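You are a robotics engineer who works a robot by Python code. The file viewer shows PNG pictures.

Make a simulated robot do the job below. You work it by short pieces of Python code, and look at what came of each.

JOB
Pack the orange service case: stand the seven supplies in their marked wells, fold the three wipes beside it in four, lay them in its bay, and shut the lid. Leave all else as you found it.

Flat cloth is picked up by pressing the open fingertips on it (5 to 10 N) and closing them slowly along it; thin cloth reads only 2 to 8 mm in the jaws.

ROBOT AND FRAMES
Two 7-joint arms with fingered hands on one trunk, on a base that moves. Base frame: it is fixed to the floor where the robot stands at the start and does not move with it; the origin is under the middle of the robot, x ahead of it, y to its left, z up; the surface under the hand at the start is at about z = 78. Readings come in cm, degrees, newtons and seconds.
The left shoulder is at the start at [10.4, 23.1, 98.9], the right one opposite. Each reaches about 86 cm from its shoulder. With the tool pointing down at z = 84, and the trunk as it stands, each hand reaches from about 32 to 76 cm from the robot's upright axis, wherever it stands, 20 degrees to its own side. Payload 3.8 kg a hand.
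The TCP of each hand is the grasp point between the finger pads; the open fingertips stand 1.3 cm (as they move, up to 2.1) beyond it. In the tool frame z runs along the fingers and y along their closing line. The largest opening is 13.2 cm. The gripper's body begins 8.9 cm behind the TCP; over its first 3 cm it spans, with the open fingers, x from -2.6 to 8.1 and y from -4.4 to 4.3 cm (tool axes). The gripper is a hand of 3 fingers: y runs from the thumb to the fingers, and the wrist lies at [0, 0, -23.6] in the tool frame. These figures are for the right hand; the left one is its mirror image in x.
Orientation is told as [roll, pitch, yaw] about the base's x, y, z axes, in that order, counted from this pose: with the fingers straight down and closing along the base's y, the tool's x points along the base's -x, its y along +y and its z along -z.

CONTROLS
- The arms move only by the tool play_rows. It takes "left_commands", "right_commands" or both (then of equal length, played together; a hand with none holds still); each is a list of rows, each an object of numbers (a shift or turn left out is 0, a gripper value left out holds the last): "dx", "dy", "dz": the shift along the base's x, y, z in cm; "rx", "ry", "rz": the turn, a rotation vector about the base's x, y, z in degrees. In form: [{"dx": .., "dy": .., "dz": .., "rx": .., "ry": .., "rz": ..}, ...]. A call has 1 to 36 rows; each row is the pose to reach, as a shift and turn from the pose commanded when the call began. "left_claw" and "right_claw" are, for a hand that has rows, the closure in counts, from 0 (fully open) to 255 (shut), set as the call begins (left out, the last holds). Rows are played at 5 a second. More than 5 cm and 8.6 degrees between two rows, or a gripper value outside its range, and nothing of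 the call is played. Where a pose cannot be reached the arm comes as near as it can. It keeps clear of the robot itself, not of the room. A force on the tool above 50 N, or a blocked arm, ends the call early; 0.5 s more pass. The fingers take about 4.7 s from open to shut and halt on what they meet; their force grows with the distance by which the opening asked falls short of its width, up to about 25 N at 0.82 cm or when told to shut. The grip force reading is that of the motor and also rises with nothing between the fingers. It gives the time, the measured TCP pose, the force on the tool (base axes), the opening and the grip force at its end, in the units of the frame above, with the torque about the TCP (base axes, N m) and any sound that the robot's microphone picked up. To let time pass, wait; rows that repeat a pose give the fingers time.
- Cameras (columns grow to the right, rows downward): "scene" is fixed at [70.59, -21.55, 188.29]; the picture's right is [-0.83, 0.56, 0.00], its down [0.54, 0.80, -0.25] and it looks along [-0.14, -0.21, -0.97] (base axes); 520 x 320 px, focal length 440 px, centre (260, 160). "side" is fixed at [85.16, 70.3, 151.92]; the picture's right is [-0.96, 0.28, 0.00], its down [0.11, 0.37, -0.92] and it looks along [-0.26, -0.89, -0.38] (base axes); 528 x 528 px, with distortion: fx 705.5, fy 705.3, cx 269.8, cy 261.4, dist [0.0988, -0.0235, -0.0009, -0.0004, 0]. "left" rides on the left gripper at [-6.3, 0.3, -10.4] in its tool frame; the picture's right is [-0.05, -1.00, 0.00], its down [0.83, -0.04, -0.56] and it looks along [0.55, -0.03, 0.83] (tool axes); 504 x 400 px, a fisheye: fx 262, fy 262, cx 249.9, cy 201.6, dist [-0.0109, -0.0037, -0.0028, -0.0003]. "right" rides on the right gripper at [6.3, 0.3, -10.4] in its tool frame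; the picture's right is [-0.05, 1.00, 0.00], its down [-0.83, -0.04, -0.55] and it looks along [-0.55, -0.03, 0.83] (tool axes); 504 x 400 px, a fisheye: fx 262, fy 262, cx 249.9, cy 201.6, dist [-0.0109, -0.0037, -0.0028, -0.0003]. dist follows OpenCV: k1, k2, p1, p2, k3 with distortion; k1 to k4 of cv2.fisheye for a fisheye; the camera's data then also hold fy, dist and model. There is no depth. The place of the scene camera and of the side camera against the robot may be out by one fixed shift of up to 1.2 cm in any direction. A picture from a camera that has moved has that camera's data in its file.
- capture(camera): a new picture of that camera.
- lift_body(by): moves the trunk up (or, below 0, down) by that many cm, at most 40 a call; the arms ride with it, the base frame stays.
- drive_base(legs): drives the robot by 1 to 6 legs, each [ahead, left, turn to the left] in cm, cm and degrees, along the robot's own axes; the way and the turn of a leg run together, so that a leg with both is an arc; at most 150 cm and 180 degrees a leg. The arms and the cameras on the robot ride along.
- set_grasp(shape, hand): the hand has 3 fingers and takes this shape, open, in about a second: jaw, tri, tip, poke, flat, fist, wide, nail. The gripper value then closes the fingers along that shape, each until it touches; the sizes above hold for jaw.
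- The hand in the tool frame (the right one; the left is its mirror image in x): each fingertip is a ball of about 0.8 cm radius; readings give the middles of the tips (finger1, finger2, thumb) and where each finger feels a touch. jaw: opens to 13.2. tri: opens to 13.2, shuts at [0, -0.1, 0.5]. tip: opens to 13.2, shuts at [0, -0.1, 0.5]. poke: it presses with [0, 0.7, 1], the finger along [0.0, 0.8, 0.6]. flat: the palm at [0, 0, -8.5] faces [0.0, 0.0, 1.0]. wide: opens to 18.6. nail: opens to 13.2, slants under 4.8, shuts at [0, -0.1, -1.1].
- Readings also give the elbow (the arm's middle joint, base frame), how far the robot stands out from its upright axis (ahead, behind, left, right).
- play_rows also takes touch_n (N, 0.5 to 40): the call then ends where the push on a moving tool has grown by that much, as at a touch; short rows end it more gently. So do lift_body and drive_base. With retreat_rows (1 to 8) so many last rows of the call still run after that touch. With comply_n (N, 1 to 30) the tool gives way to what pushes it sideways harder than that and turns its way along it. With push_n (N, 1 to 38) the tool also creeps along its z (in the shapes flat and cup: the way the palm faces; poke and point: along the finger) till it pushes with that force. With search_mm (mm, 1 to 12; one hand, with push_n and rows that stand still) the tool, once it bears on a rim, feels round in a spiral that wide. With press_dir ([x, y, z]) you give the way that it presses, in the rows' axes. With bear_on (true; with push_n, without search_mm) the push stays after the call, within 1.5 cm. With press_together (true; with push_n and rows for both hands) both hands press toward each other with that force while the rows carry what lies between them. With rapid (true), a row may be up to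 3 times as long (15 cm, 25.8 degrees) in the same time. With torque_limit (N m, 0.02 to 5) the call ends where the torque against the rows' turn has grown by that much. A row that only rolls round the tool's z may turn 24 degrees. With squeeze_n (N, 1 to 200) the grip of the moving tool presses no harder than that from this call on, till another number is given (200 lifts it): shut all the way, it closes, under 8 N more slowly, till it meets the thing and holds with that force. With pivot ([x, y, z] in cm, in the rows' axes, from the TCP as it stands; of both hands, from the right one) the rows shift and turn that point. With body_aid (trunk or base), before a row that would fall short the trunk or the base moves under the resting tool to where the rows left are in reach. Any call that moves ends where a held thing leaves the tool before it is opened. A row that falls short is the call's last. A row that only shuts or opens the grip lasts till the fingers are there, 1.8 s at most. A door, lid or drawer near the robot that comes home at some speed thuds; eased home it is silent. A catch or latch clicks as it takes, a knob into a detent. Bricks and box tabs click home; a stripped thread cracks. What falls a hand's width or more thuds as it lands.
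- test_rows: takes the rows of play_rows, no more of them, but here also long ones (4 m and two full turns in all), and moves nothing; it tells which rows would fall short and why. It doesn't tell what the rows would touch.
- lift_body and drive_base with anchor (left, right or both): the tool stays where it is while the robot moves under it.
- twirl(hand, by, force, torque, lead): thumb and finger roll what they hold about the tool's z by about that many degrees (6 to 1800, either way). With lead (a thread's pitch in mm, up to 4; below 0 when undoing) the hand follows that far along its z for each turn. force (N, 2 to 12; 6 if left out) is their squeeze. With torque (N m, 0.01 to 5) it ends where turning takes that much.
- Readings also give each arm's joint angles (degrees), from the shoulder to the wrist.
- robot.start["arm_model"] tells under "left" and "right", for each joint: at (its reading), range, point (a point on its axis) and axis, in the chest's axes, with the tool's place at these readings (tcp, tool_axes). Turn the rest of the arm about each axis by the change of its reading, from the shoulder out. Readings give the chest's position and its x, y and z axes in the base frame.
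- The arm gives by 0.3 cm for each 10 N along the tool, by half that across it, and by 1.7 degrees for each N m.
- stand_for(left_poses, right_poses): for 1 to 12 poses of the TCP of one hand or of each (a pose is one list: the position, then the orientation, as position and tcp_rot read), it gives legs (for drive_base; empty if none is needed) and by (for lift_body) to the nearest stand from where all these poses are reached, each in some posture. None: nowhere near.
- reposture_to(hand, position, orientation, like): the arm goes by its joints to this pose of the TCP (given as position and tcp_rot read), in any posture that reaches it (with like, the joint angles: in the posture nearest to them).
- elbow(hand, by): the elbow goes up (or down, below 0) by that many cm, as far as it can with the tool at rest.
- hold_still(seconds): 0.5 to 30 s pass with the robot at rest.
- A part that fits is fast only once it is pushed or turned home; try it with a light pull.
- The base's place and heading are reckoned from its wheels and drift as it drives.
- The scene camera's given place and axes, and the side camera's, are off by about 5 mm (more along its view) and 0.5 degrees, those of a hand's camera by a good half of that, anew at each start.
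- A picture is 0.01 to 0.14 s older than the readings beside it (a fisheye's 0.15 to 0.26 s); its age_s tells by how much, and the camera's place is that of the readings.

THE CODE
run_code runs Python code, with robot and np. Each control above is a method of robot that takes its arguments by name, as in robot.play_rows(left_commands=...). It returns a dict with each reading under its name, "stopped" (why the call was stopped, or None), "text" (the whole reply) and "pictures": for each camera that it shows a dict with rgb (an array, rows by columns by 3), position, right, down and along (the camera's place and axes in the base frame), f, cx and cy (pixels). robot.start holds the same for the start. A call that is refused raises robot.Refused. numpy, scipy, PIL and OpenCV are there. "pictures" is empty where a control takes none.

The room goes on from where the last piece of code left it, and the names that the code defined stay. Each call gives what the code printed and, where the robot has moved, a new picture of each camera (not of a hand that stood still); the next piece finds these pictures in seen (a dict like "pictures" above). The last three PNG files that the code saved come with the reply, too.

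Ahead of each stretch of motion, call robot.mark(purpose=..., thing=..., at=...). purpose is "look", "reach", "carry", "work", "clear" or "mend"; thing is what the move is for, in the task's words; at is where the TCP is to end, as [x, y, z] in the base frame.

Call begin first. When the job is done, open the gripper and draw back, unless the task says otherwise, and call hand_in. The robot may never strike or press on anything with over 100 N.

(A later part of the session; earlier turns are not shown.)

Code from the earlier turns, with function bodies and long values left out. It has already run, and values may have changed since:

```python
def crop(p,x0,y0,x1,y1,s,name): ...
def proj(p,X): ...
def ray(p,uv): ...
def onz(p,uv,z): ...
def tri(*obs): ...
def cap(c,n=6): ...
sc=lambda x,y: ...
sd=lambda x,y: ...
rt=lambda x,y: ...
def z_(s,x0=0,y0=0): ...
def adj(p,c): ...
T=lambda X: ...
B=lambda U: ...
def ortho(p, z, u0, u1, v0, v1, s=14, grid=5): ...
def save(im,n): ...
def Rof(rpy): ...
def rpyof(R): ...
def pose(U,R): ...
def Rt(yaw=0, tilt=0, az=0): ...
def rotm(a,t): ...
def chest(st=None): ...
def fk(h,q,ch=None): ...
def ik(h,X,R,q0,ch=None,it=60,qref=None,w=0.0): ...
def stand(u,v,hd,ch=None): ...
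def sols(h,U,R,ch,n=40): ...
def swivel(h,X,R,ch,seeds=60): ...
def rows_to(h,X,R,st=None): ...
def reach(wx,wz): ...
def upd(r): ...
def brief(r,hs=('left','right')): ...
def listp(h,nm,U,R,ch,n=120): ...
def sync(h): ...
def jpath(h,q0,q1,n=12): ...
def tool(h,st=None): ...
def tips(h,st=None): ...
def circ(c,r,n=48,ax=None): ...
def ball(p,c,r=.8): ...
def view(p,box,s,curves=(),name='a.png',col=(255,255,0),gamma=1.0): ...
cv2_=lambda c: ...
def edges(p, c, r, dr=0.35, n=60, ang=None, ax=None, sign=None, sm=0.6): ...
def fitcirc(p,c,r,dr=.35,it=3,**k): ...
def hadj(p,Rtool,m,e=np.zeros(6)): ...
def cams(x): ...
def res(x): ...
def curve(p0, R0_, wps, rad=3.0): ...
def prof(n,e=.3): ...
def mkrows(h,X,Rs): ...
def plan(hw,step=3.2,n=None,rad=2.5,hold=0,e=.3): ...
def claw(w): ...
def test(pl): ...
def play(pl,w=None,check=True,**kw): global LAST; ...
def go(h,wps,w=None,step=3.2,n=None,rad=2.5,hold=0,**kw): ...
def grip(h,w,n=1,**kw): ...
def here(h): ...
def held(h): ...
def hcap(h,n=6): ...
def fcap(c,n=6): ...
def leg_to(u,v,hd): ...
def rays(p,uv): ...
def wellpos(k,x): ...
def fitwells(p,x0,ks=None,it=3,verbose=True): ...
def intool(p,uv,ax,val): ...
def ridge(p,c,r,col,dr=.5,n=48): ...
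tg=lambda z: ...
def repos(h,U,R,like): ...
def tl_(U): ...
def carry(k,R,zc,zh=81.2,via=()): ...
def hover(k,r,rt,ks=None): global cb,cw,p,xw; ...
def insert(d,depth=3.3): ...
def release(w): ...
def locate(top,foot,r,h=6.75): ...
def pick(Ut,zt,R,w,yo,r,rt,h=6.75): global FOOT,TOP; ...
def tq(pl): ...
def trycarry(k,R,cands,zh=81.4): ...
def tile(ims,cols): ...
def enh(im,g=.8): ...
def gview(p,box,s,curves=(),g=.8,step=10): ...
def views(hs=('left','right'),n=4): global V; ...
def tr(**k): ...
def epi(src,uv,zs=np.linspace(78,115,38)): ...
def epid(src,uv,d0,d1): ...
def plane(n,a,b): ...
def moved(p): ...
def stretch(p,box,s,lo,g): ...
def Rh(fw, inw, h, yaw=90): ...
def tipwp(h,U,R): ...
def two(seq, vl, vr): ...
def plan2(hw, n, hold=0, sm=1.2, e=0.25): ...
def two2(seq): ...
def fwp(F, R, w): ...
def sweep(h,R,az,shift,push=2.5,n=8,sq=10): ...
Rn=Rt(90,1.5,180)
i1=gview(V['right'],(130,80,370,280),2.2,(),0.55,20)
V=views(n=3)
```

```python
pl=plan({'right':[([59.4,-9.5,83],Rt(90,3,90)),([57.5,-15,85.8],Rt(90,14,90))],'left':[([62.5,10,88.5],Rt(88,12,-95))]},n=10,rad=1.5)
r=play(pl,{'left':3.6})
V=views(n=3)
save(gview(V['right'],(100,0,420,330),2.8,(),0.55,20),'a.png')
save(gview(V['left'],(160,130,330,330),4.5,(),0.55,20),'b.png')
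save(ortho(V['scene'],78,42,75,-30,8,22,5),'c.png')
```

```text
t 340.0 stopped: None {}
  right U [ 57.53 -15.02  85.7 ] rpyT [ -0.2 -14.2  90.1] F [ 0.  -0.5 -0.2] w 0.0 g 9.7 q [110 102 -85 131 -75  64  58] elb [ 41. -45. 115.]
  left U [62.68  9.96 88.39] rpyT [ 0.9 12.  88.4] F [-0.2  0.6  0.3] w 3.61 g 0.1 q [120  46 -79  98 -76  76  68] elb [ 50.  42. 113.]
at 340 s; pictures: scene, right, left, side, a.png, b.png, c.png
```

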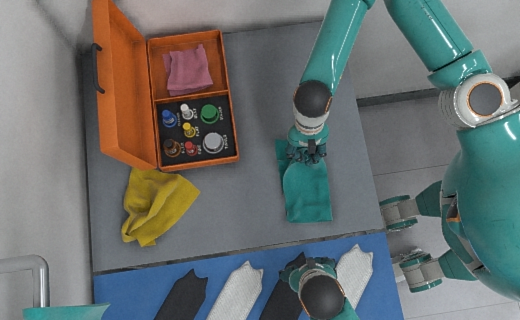

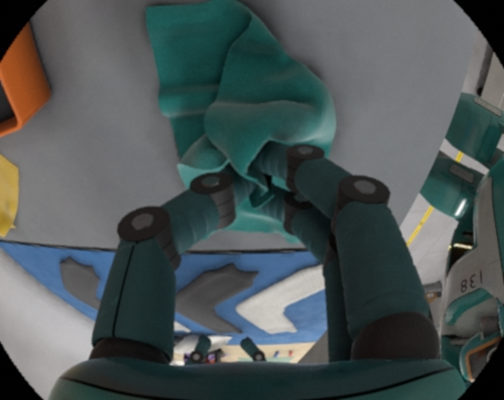

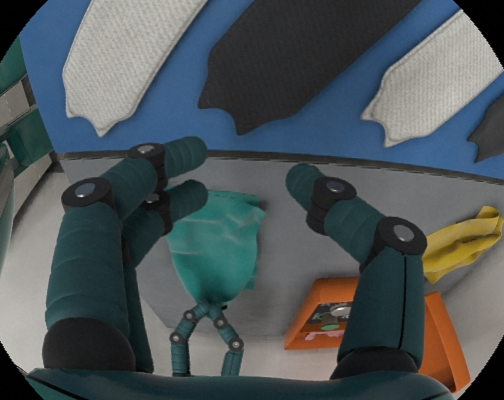

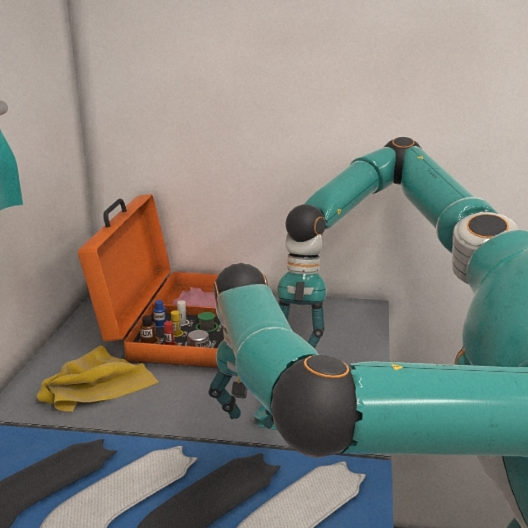

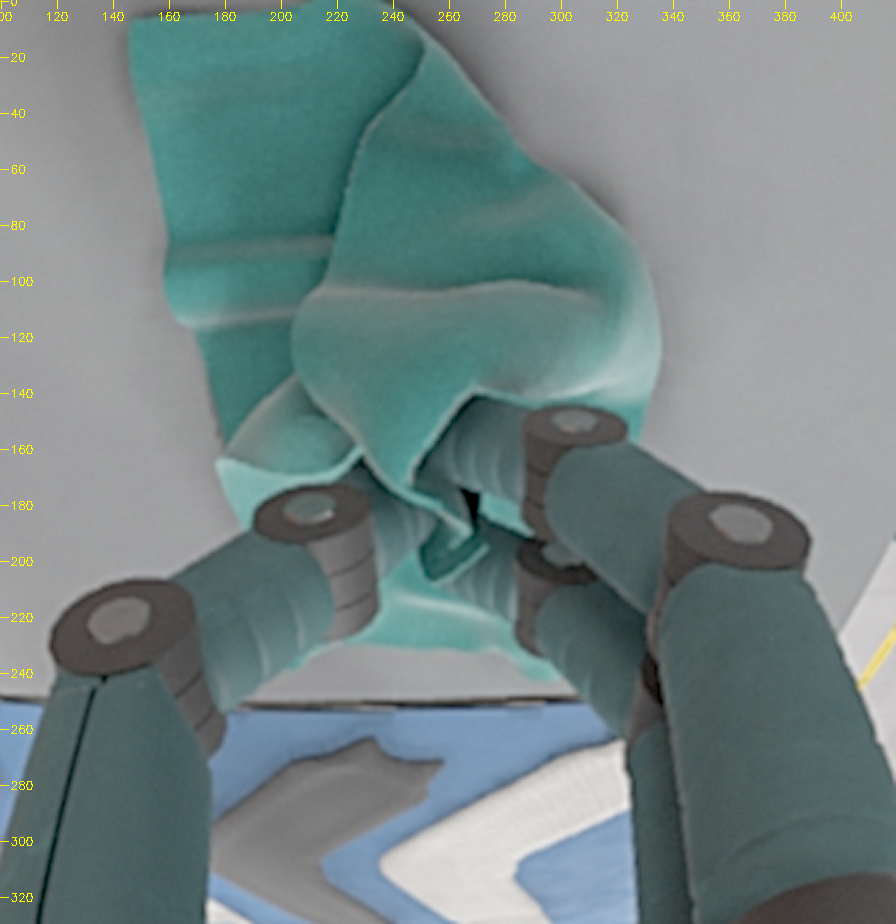

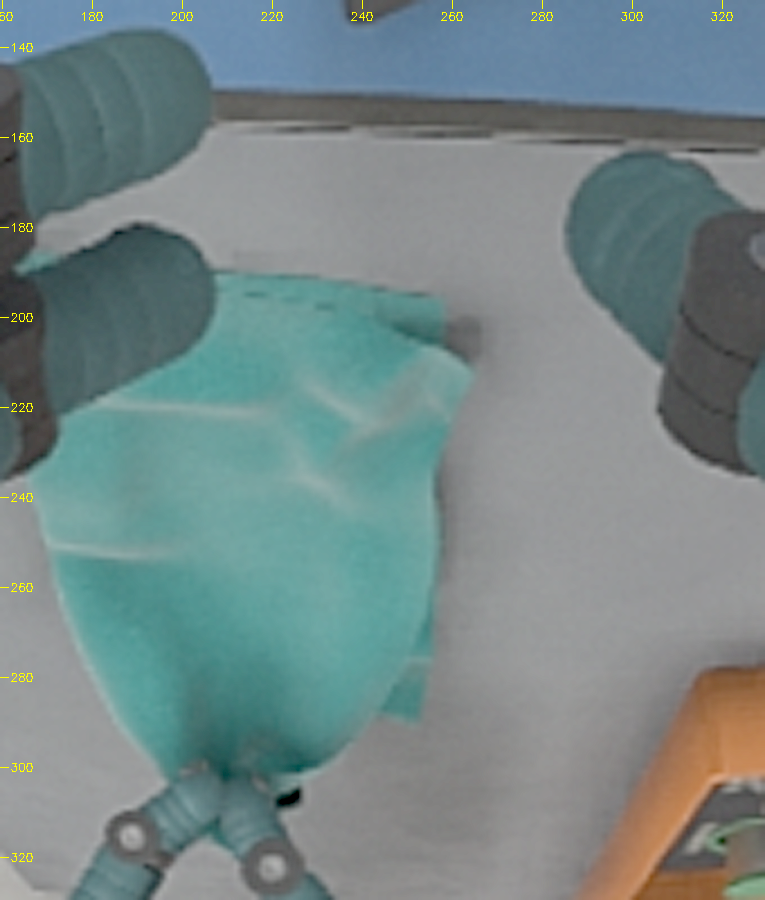

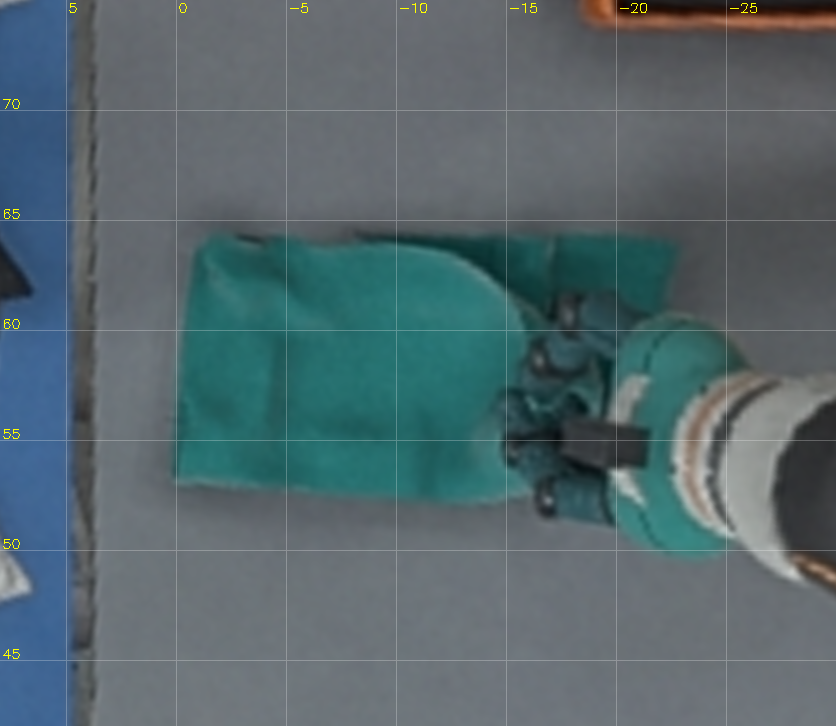

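```python
r=go('right',[([55.8,-18.5,86.5],Rt(55,12,90)),([54.3,-20.3,86.5],Rt(15,8,70))],n=13,rad=1.5,hold=1)
V=views(n=3)
save(gview(V['right'],(60,0,460,330),2.4,(),0.55,20),'a.png')
save(gview(V['left'],(140,130,310,330),4.5,(),0.55,20),'b.png')
save(ortho(V['scene'],78,42,75,-30,8,22,5),'c.png')
```

```text
t 343.1 stopped: None {}
  right U [ 54.24 -20.4   86.34] rpyT [ 6.7 -4.6 14.8] F [-0.1 -0.4 -0.2] w 0.0 g 10.5 q [106 112 -80 139 -78  69 132] elb [ 35. -46. 116.]
at 343 s; pictures: scene, right, side, a.png, b.png, c.png
```

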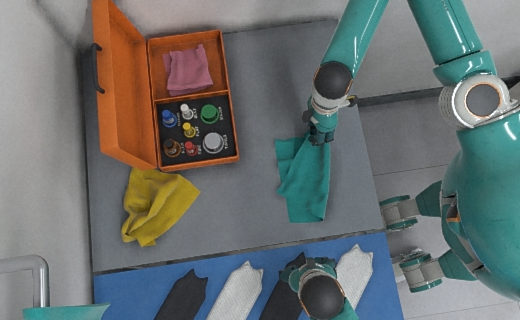

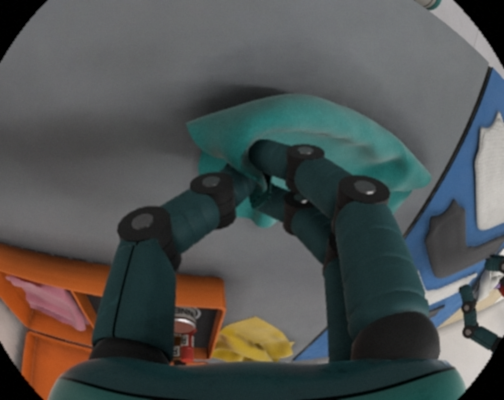

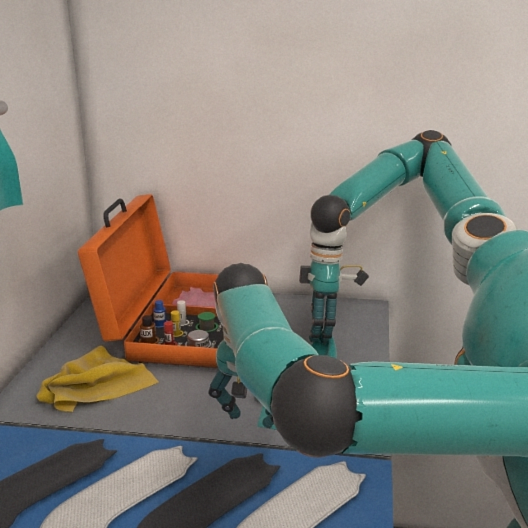

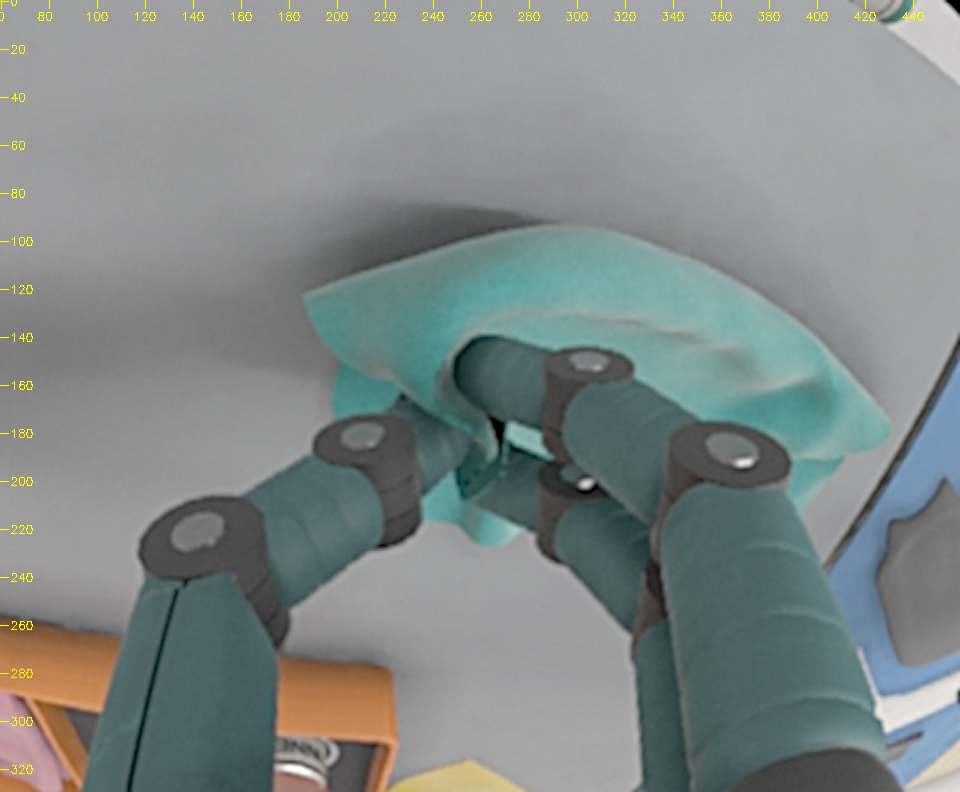

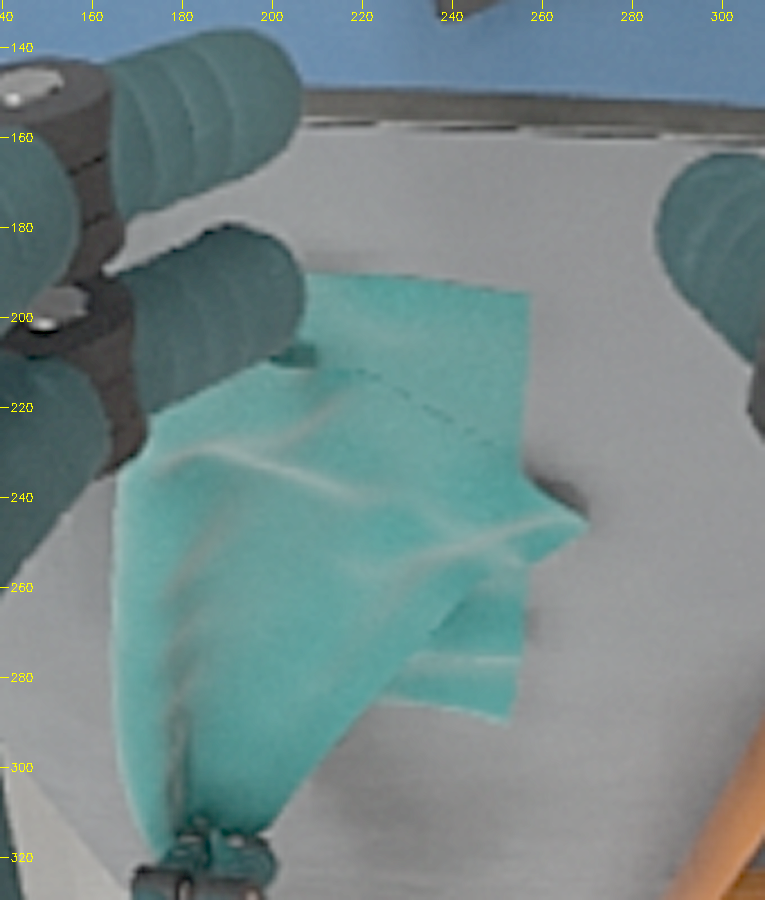

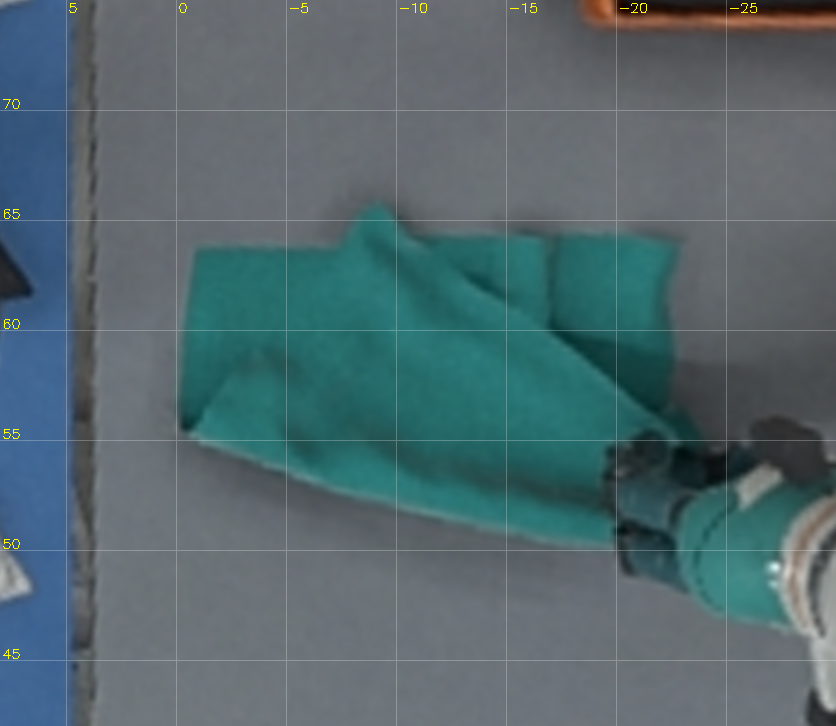

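```python
print(tr(left=(270,246),scene=[float(x) for x in np.ravel(proj(V['scene'],B([65.8,-9.1,78])))[:2]]))
robot.mark(purpose='mend',thing='teal wipe (left top corner)',at=[float(x) for x in B([64.5,-8.6,79.6])])
r=go('left',[([64,-1,86],Rh(-6,12,'left')),([65,-7.3,83.2],Rh(-12,10,'left'))],step=2.8,w=3.6)
V=views(n=3)
save(gview(V['left'],(120,80,380,340),3.5,(),0.55,20),'b.png')
save(gview(V['right'],(200,130,420,300),4,(),0.55,20),'a.png')
save(gview(V['side'],(220,360,320,440),9,(),0.55,20),'c.png')
```

```text
(array([65.7 , -8.97, 78.84]), [0.15, 0.15])
t 345.3 stopped: None {}
  left U [65.12 -7.4  83.11] rpyT [12.3  9.4 91. ] F [-0.2  0.1  0.3] w 3.61 g 0.0 q [122   5 -80  44 -71  85  56] elb [ 51.  20. 108.]
at 345 s; pictures: scene, left, side, b.png, a.png, c.png
```

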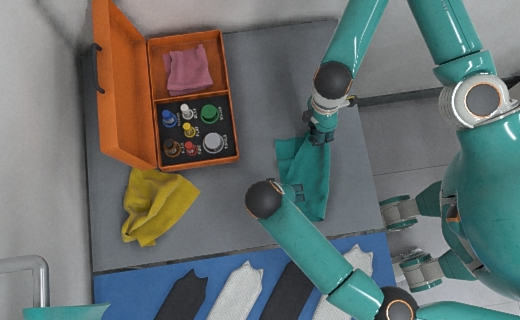

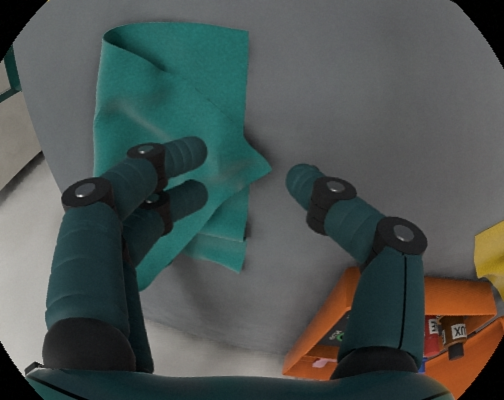

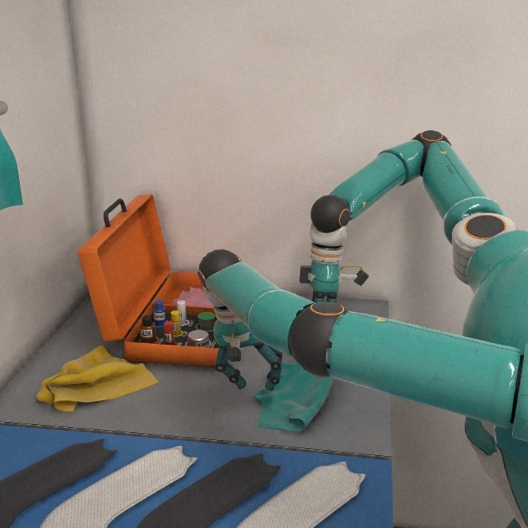

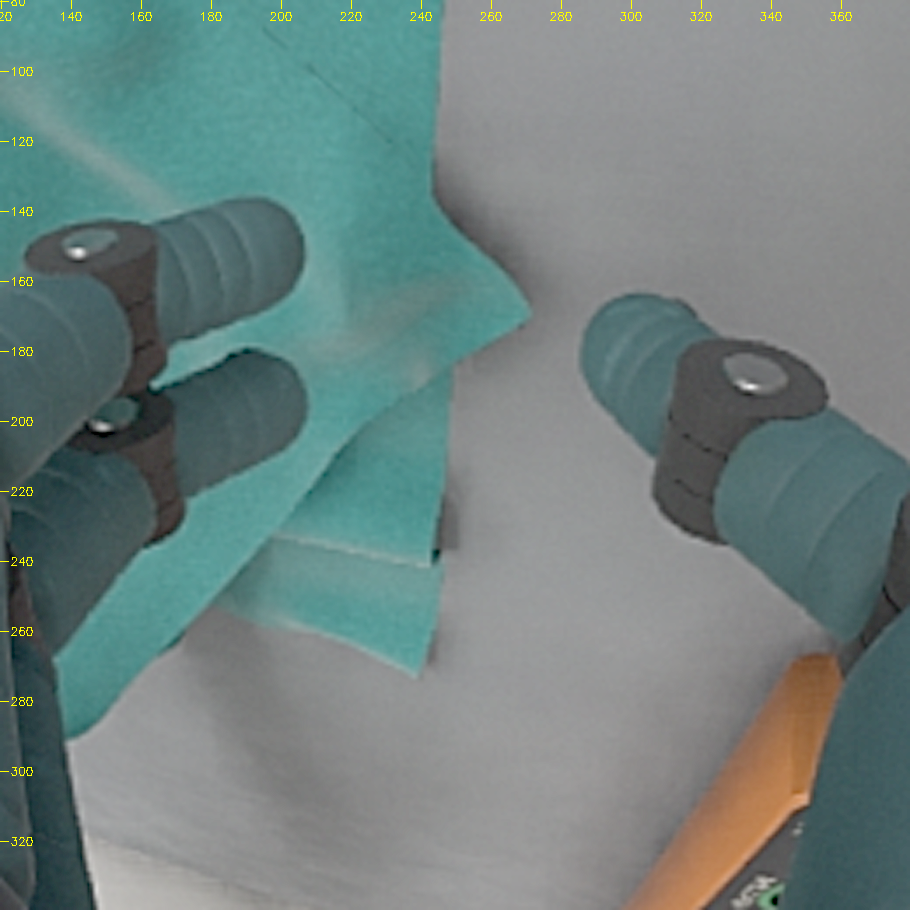

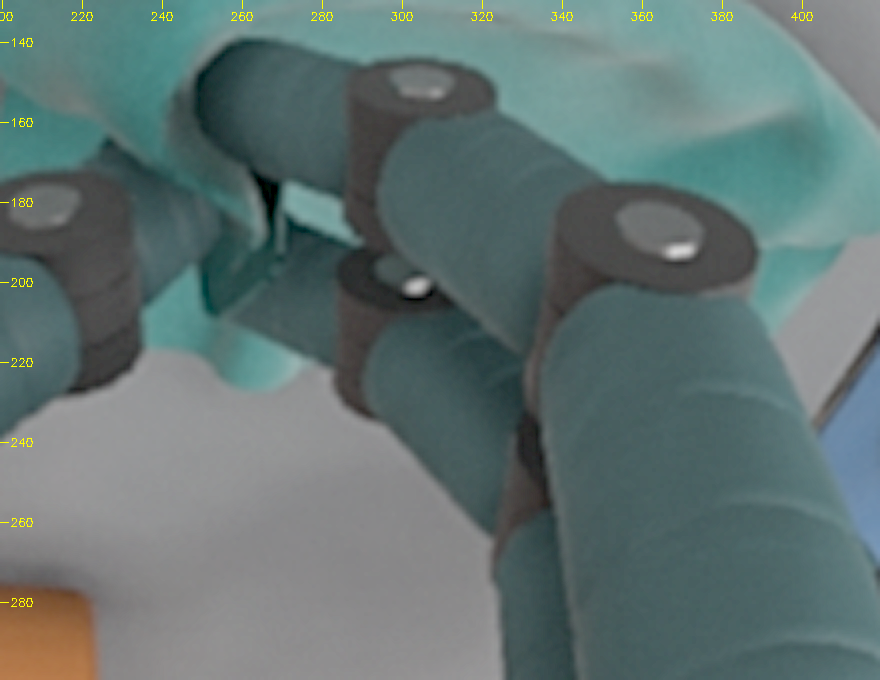

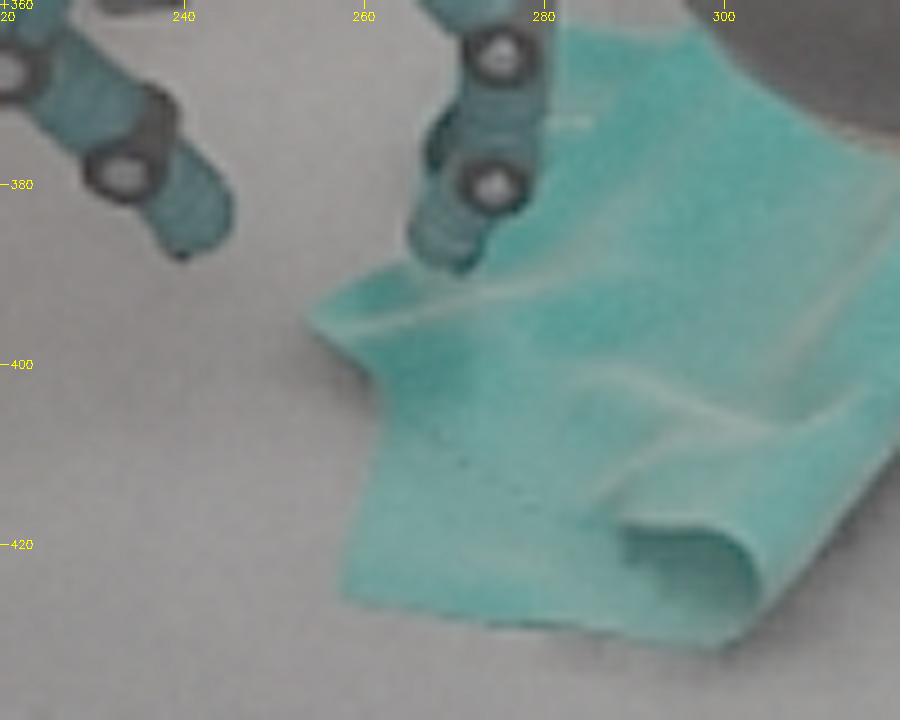

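```python
c_=tr(left=(271,170),side=(253,395));print(c_,T(onz(V['left'],(271,170),79.0)))
RL=Rh(-7,6,'left')
r=go('left',[([64.7,-9.0,80.6],RL)],n=5,w=3.0)
r=sweep('left',RL,180,0.65,push=2.0,n=7)
V=views(n=3)
save(gview(V['left'],(120,80,380,340),3.5,(),0.55,20),'b.png')
save(gview(V['side'],(220,360,320,440),9,(),0.55,20),'c.png')
```

```text
(array([ 65.9 , -10.4 ,  77.54]), [0.22, 0.22]) [65.85 -9.47 79.  ]
t 346.6 stopped: None {}
  left U [64.87 -9.01 80.54] rpyT [ 7.2  5.9 90.6] F [-0.1  0.2  0.2] w 2.99 g 0.0 q [122   1 -83  43 -75  82  59] elb [ 50.  18. 107.]
t 348.0 stopped: stopped in row 4 (left hand): the force on the tool changed by as much as was asked; the commanded pose now lies on the row's line, as far along as the tool got {}
  left U [64.91 -8.98 79.58] rpyT [ 7.2  6.  90.6] F [-0.1  0.3  2.1] w 2.89 g 0.0 q [121   0 -84  43 -75  81  59] elb [ 50.  18. 106.]
[[ 62.57  -7.92  79.19]
 [ 62.58 -10.22  79.49]
 [ 67.19  -8.93  78.92]]
t 350.3 stopped: None {}
  left U [64.21 -9.   79.48] rpyT [ 6.7  6.  90.5] F [-0.9  0.3  2. ] w 0.0 g 10.2 q [121   2 -84  47 -76  80  62] elb [ 51.  18. 106.]
[[ 63.92  -7.89  78.77]
 [ 63.86 -10.25  79.19]
 [ 64.49  -9.11  79.09]]
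at 350 s; pictures: scene, left, side, b.png, c.png
```

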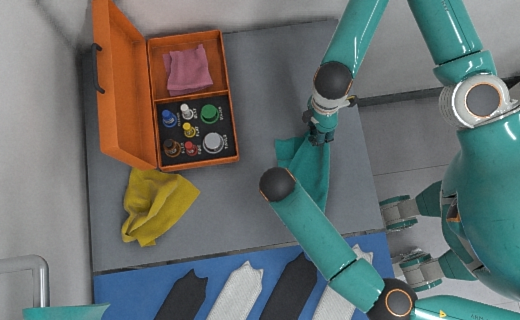

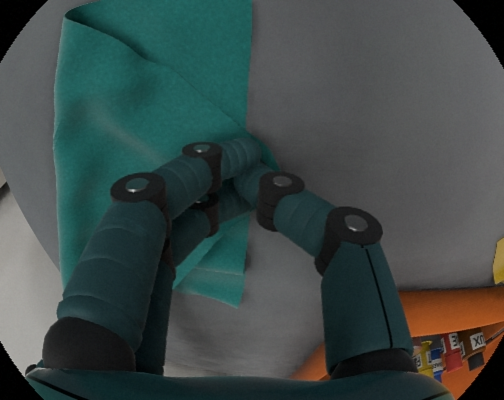

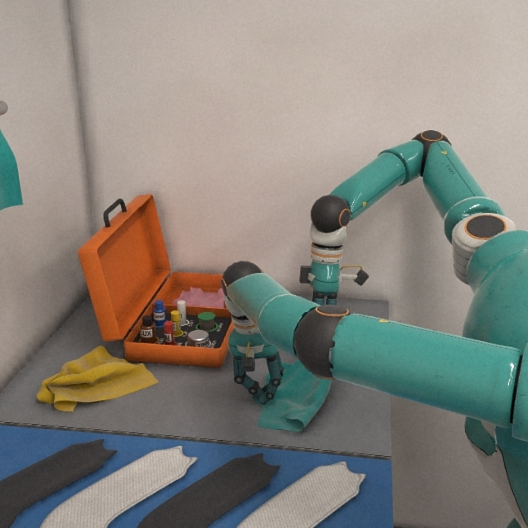

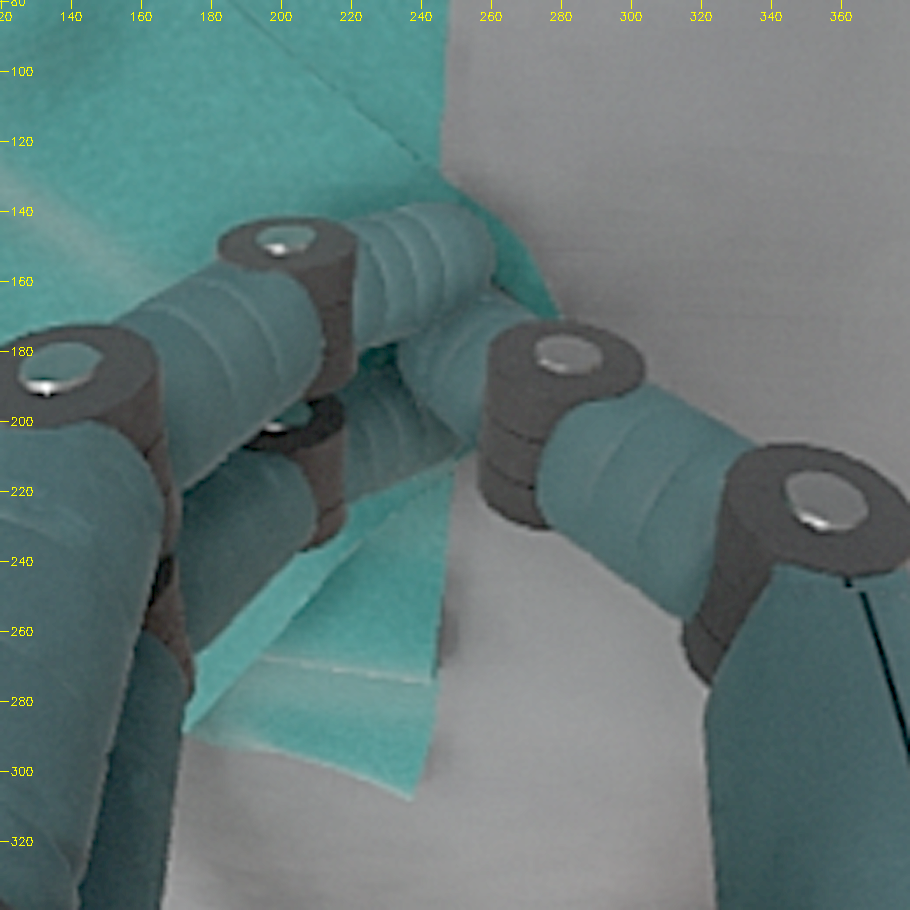

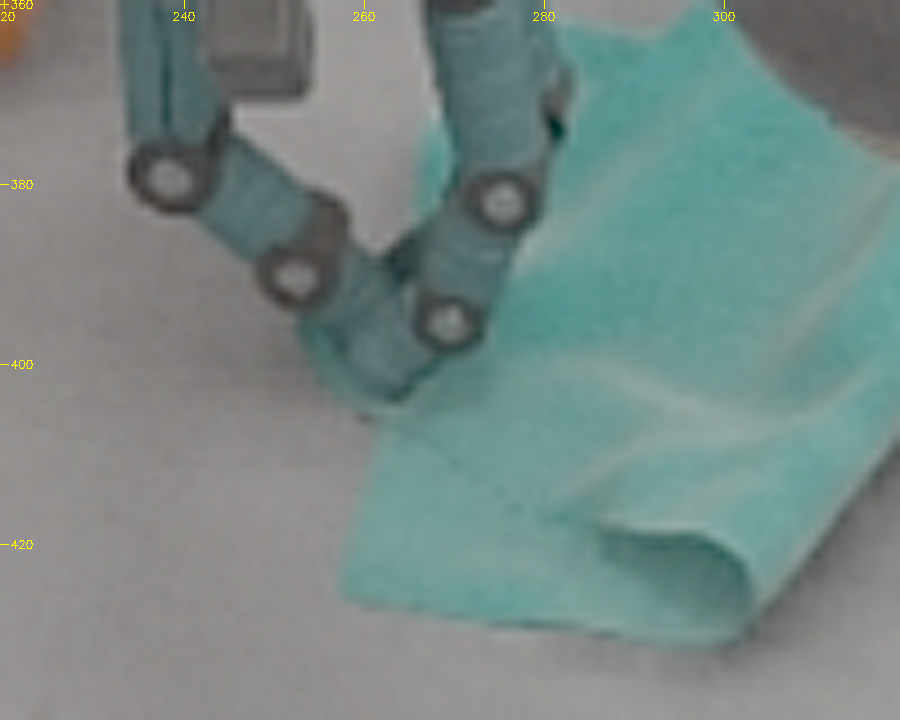

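```python
robot.mark(purpose='mend',thing='teal wipe (lay the right top corner)',at=[float(x) for x in B([61,-22,80.2])])
r=go('right',[([54.5,-22,86],Rt(8,8,90)),([58,-22.3,83.8],Rt(-3,6,90)),([60.8,-22.2,80.4],Rt(-10,4,90))],n=12,rad=1.5,hold=1)
V=views(n=3)
save(gview(V['right'],(100,40,460,300),2.7,(),0.55,20),'a.png')
save(gview(V['left'],(40,140,300,360),3.6,(),0.55,20),'b.png')
save(ortho(V['scene'],78,42,75,-30,8,22,5),'c.png')
```

```text
t 353.0 stopped: None {}
  right U [ 60.75 -22.22  80.31] rpyT [ 4.3  0.6 -9.9] F [-0.3  0.1 -0.2] w 0.0 g 10.0 q [ 99 100 -83 123 -84  68 152] elb [ 41. -45. 113.]
at 353 s; pictures: scene, right, side, a.png, b.png, c.png
```

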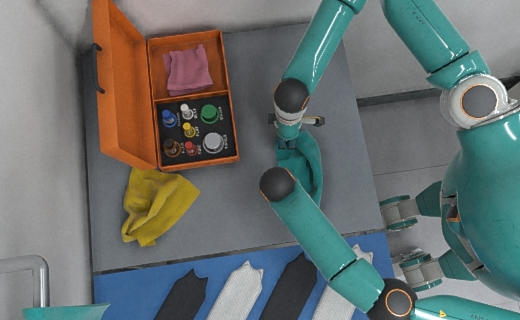

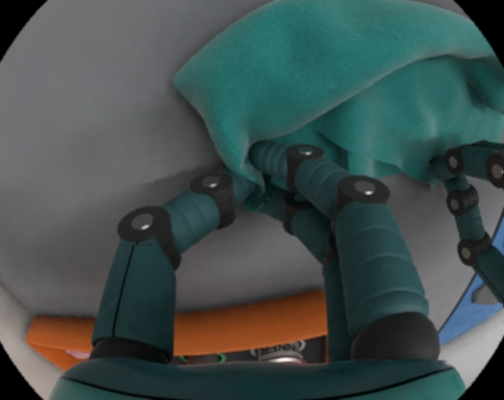

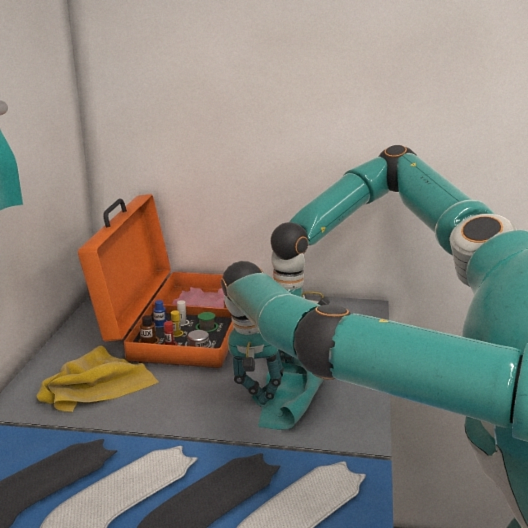

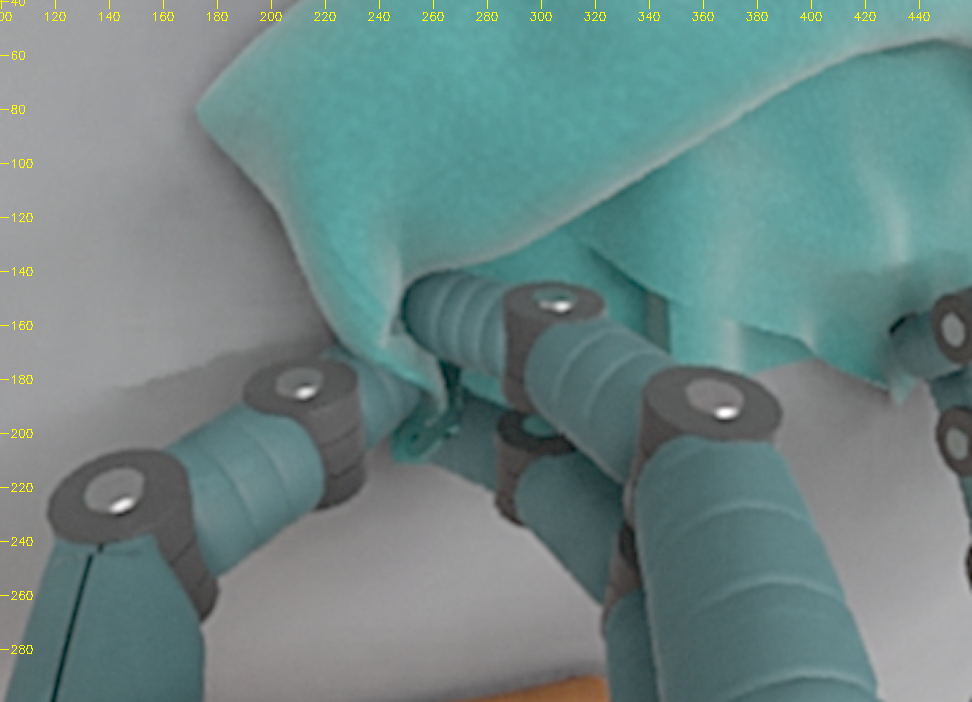

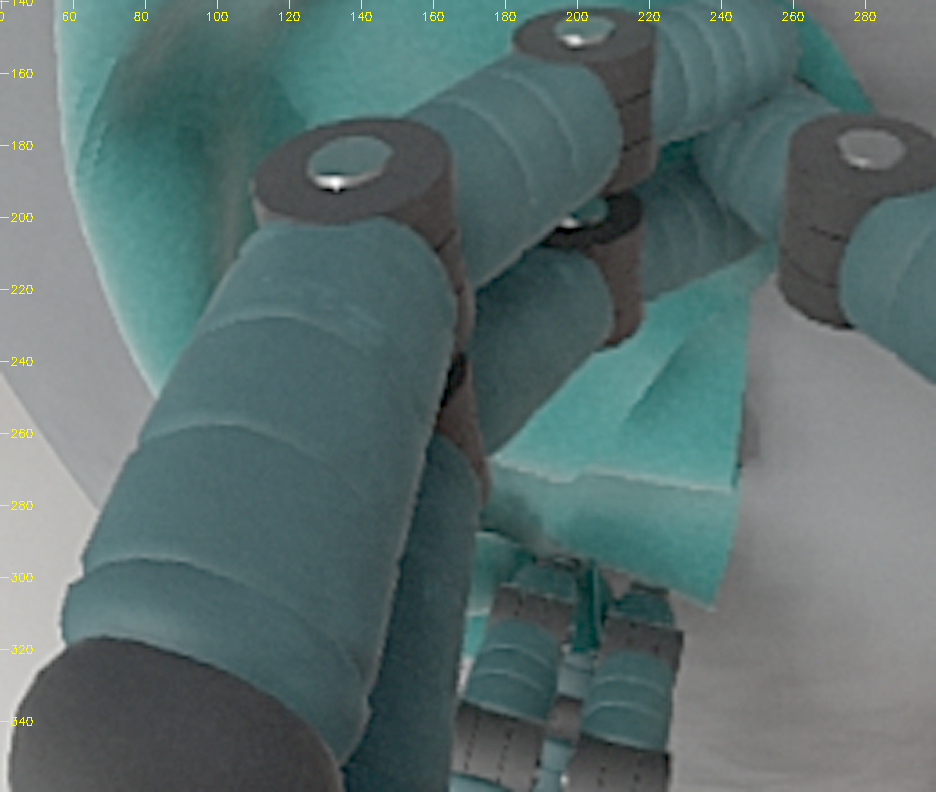

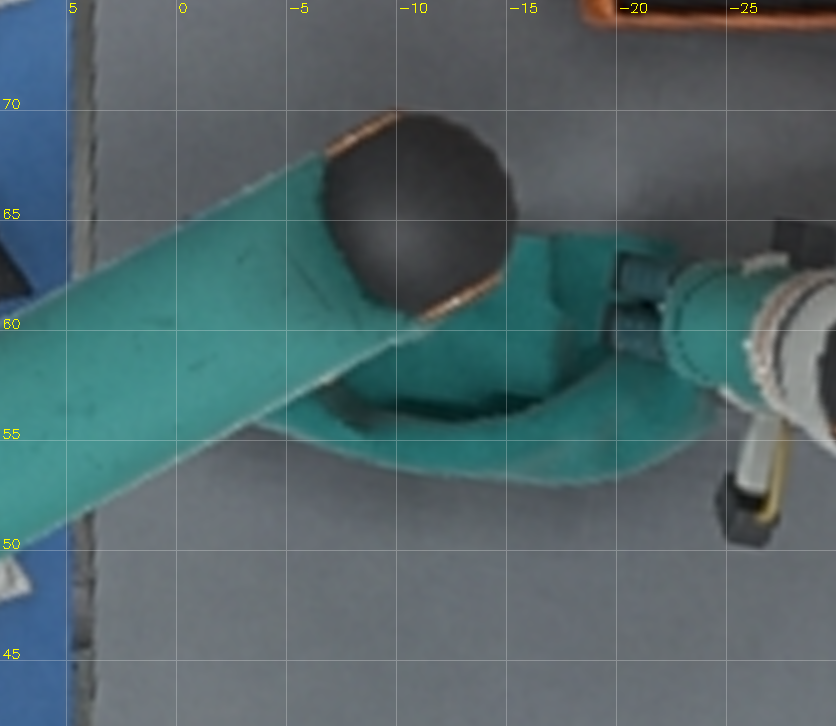

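```python
robot.mark(purpose='mend',thing='teal wipe (open the spoilt fold)',at=[float(x) for x in B([48,-20,82])])
r=go('right',[([58,-21.8,84],Rt(10,6,90)),([52,-20.5,84.5],Rt(45,12,90)),([48.5,-19.5,82],Rt(70,14,90))],n=15,rad=1.5)
p=here('left')
r=go('left',[(p+np.array([-10.5,2.5,0]),Rh(-7,6,'left'))],n=12,push_n=2)
V=views(n=3)
save(gview(V['right'],(40,0,400,330),2.6,(),0.55,20),'a.png')
save(gview(V['left'],(140,20,460,330),3,(),0.55,20),'b.png')
save(ortho(V['scene'],78,42,75,-30,8,22,5),'c.png')
```

```text
t 357.0 stopped: None {}
  right U [ 48.48 -19.51  81.89] rpyT [  4.8 -13.4  69.7] F [ 0.4 -0.2 -0.1] w 0.0 g 10.3 q [ 25 136 -24 144 -62  30  61] elb [ 35. -40. 127.]
t 359.8 stopped: None {}
  left U [53.72 -6.52 79.5 ] rpyT [ 6.9  5.6 90.6] F [-0.1  0.3  0.1] w 0.0 g 9.5 q [121  14 -86  85 -79  74  86] elb [ 53.  25. 108.]
at 360 s; pictures: scene, right, left, side, a.png, b.png, c.png
```

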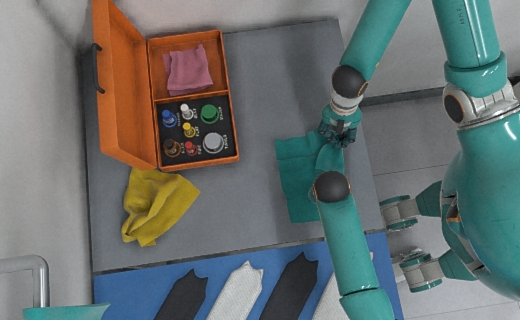

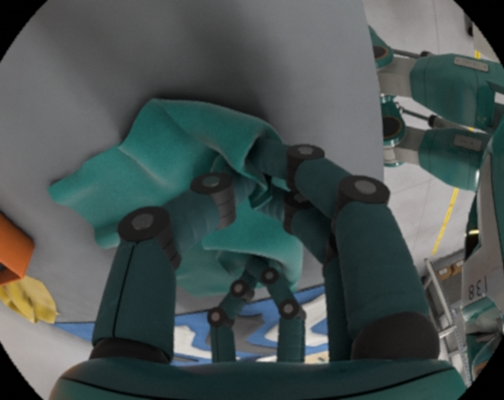

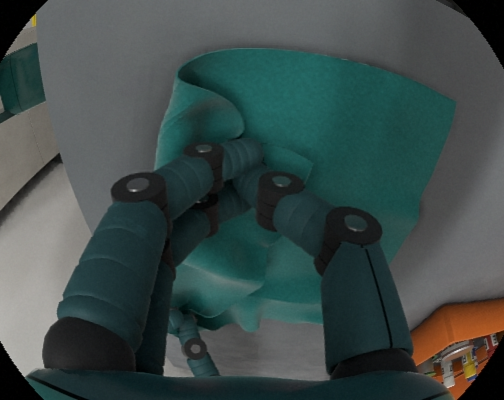

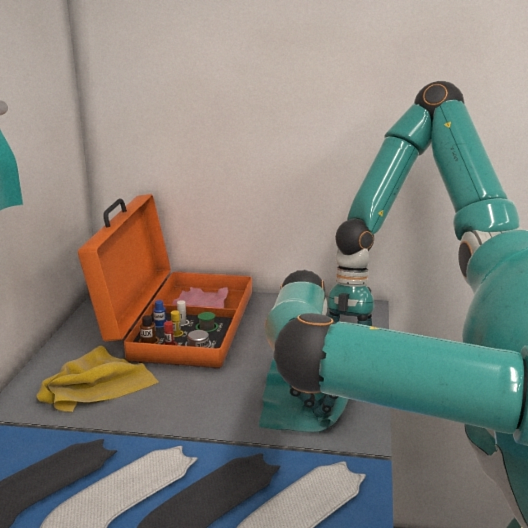

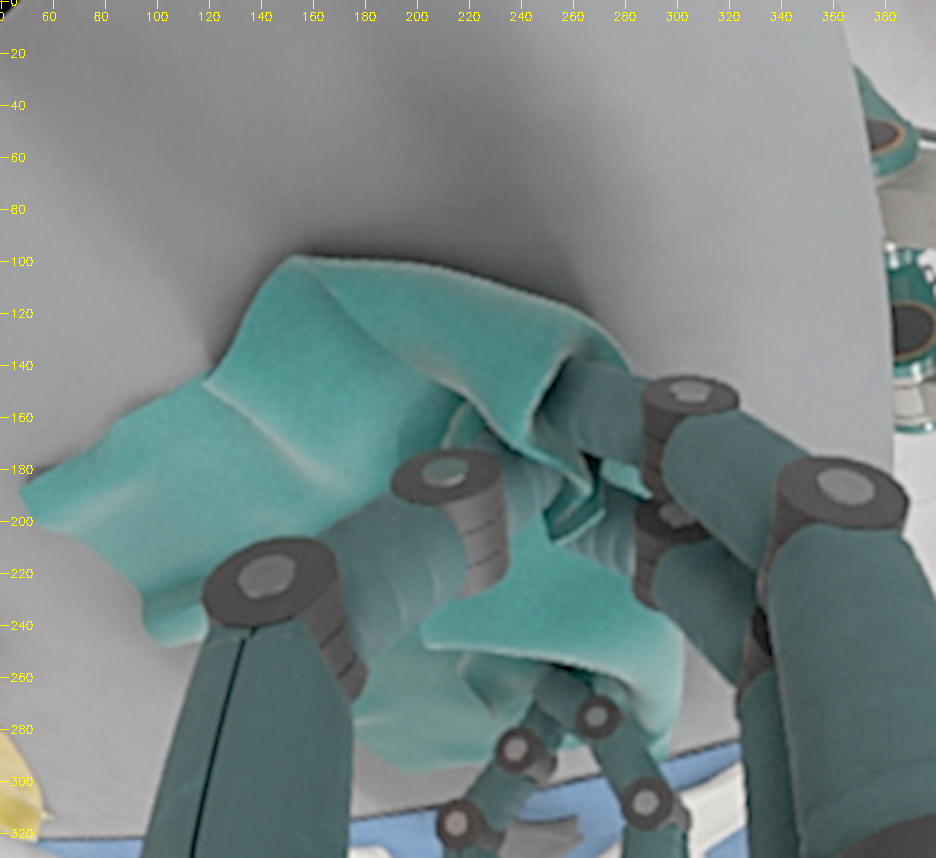

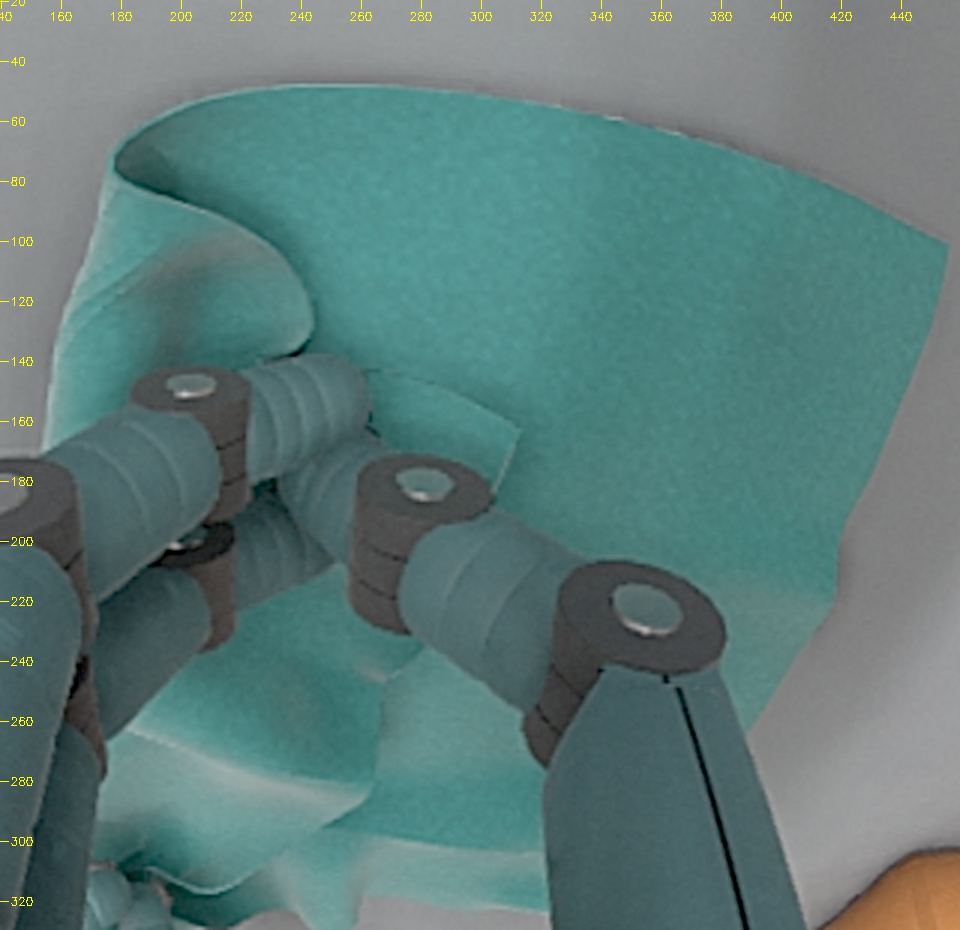

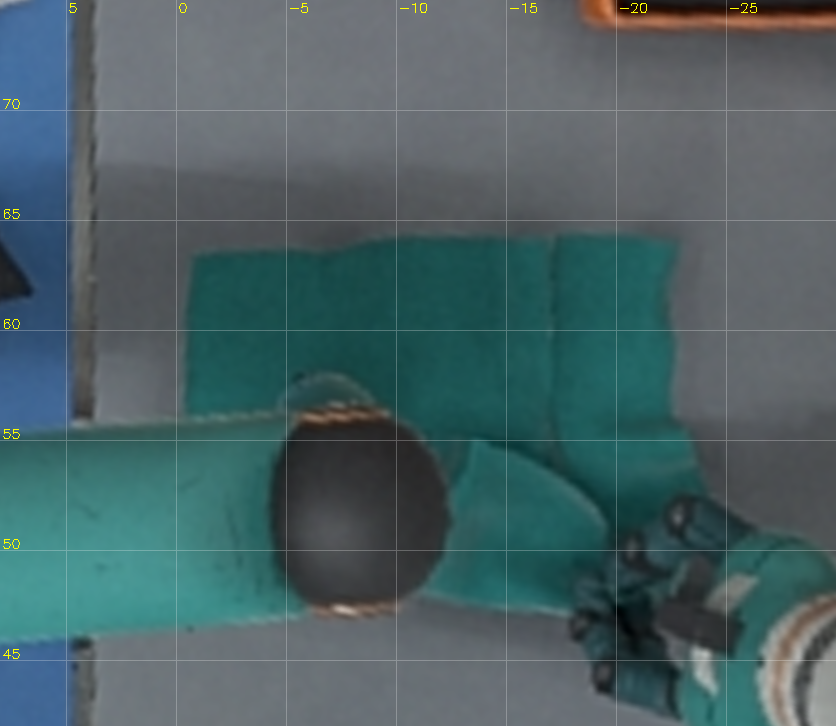

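```python
robot.mark(purpose='mend',thing='teal wipe (two far corners)',at=[float(x) for x in B([60.9,-20.8,79.4])])
grip('right',3.4,n=2,squeeze_n=200)
RN=Rt(90,1.7,180)
pl=plan({'right':[([49.5,-21,85.5],Rt(75,12,90)),([58,-21,84.5],Rt(88,4,120)),([60.8,-20.8,81.0],RN)],
         'left':[([54.3,-6,82.5],Rh(-5,4,'left')),([59.5,-3.2,82.8],RN),([60.6,-2.7,81.0],RN)]},n=12,rad=1.5,hold=1)
r=play(pl,{'left':3.4})
V=views(n=3)
save(ortho(V['left'],77.95,52,68,-10,4,50,1),'a.png')
save(ortho(V['right'],77.95,52,68,-28,-14,50,1),'b.png')
TQ0={h:np.array(r[h+'_wrist_torque']) for h in ('left','right')};print(TQ0)
for h in ('left','right'): print(np.array([T(x) for x in tips(h)]).round(2))
```

```text
t 361.0 stopped: None {}
  right U [ 48.48 -19.52  81.9 ] rpyT [  4.8 -13.4  69.6] F [ 0.2 -0.4  0. ] w 3.37 g 0.1 q [ 25 136 -24 144 -62  30  61] elb [ 35. -40. 127.]
t 363.9 stopped: None {}
  right U [ 60.78 -20.87  80.89] rpyT [ 1.8 -0.1 90.2] F [-0.1 -0.6  0. ] w 3.37 g 0.0 q [-20 137  27 115 -65  52  47] elb [ 44. -37. 123.]
  left U [60.61 -2.71 80.96] rpyT [ 1.9  0.  89.9] F [-0.4  0.3  0.3] w 3.36 g 0.0 q [124  16 -88  76 -80  79  78] elb [ 53.  25. 110.]
{'left': array([-0.07, -0.03,  0.01]), 'right': array([ 0.09, -0.05,  0.  ])}
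[[58.12 -1.49 80.52]
 [58.1  -3.93 80.55]
 [63.22 -2.7  80.41]]
[[ 58.28 -22.06  80.43]
 [ 58.24 -19.63  80.47]
 [ 63.43 -20.88  80.45]]
at 364 s; pictures: scene, right, left, side, a.png, b.png
```

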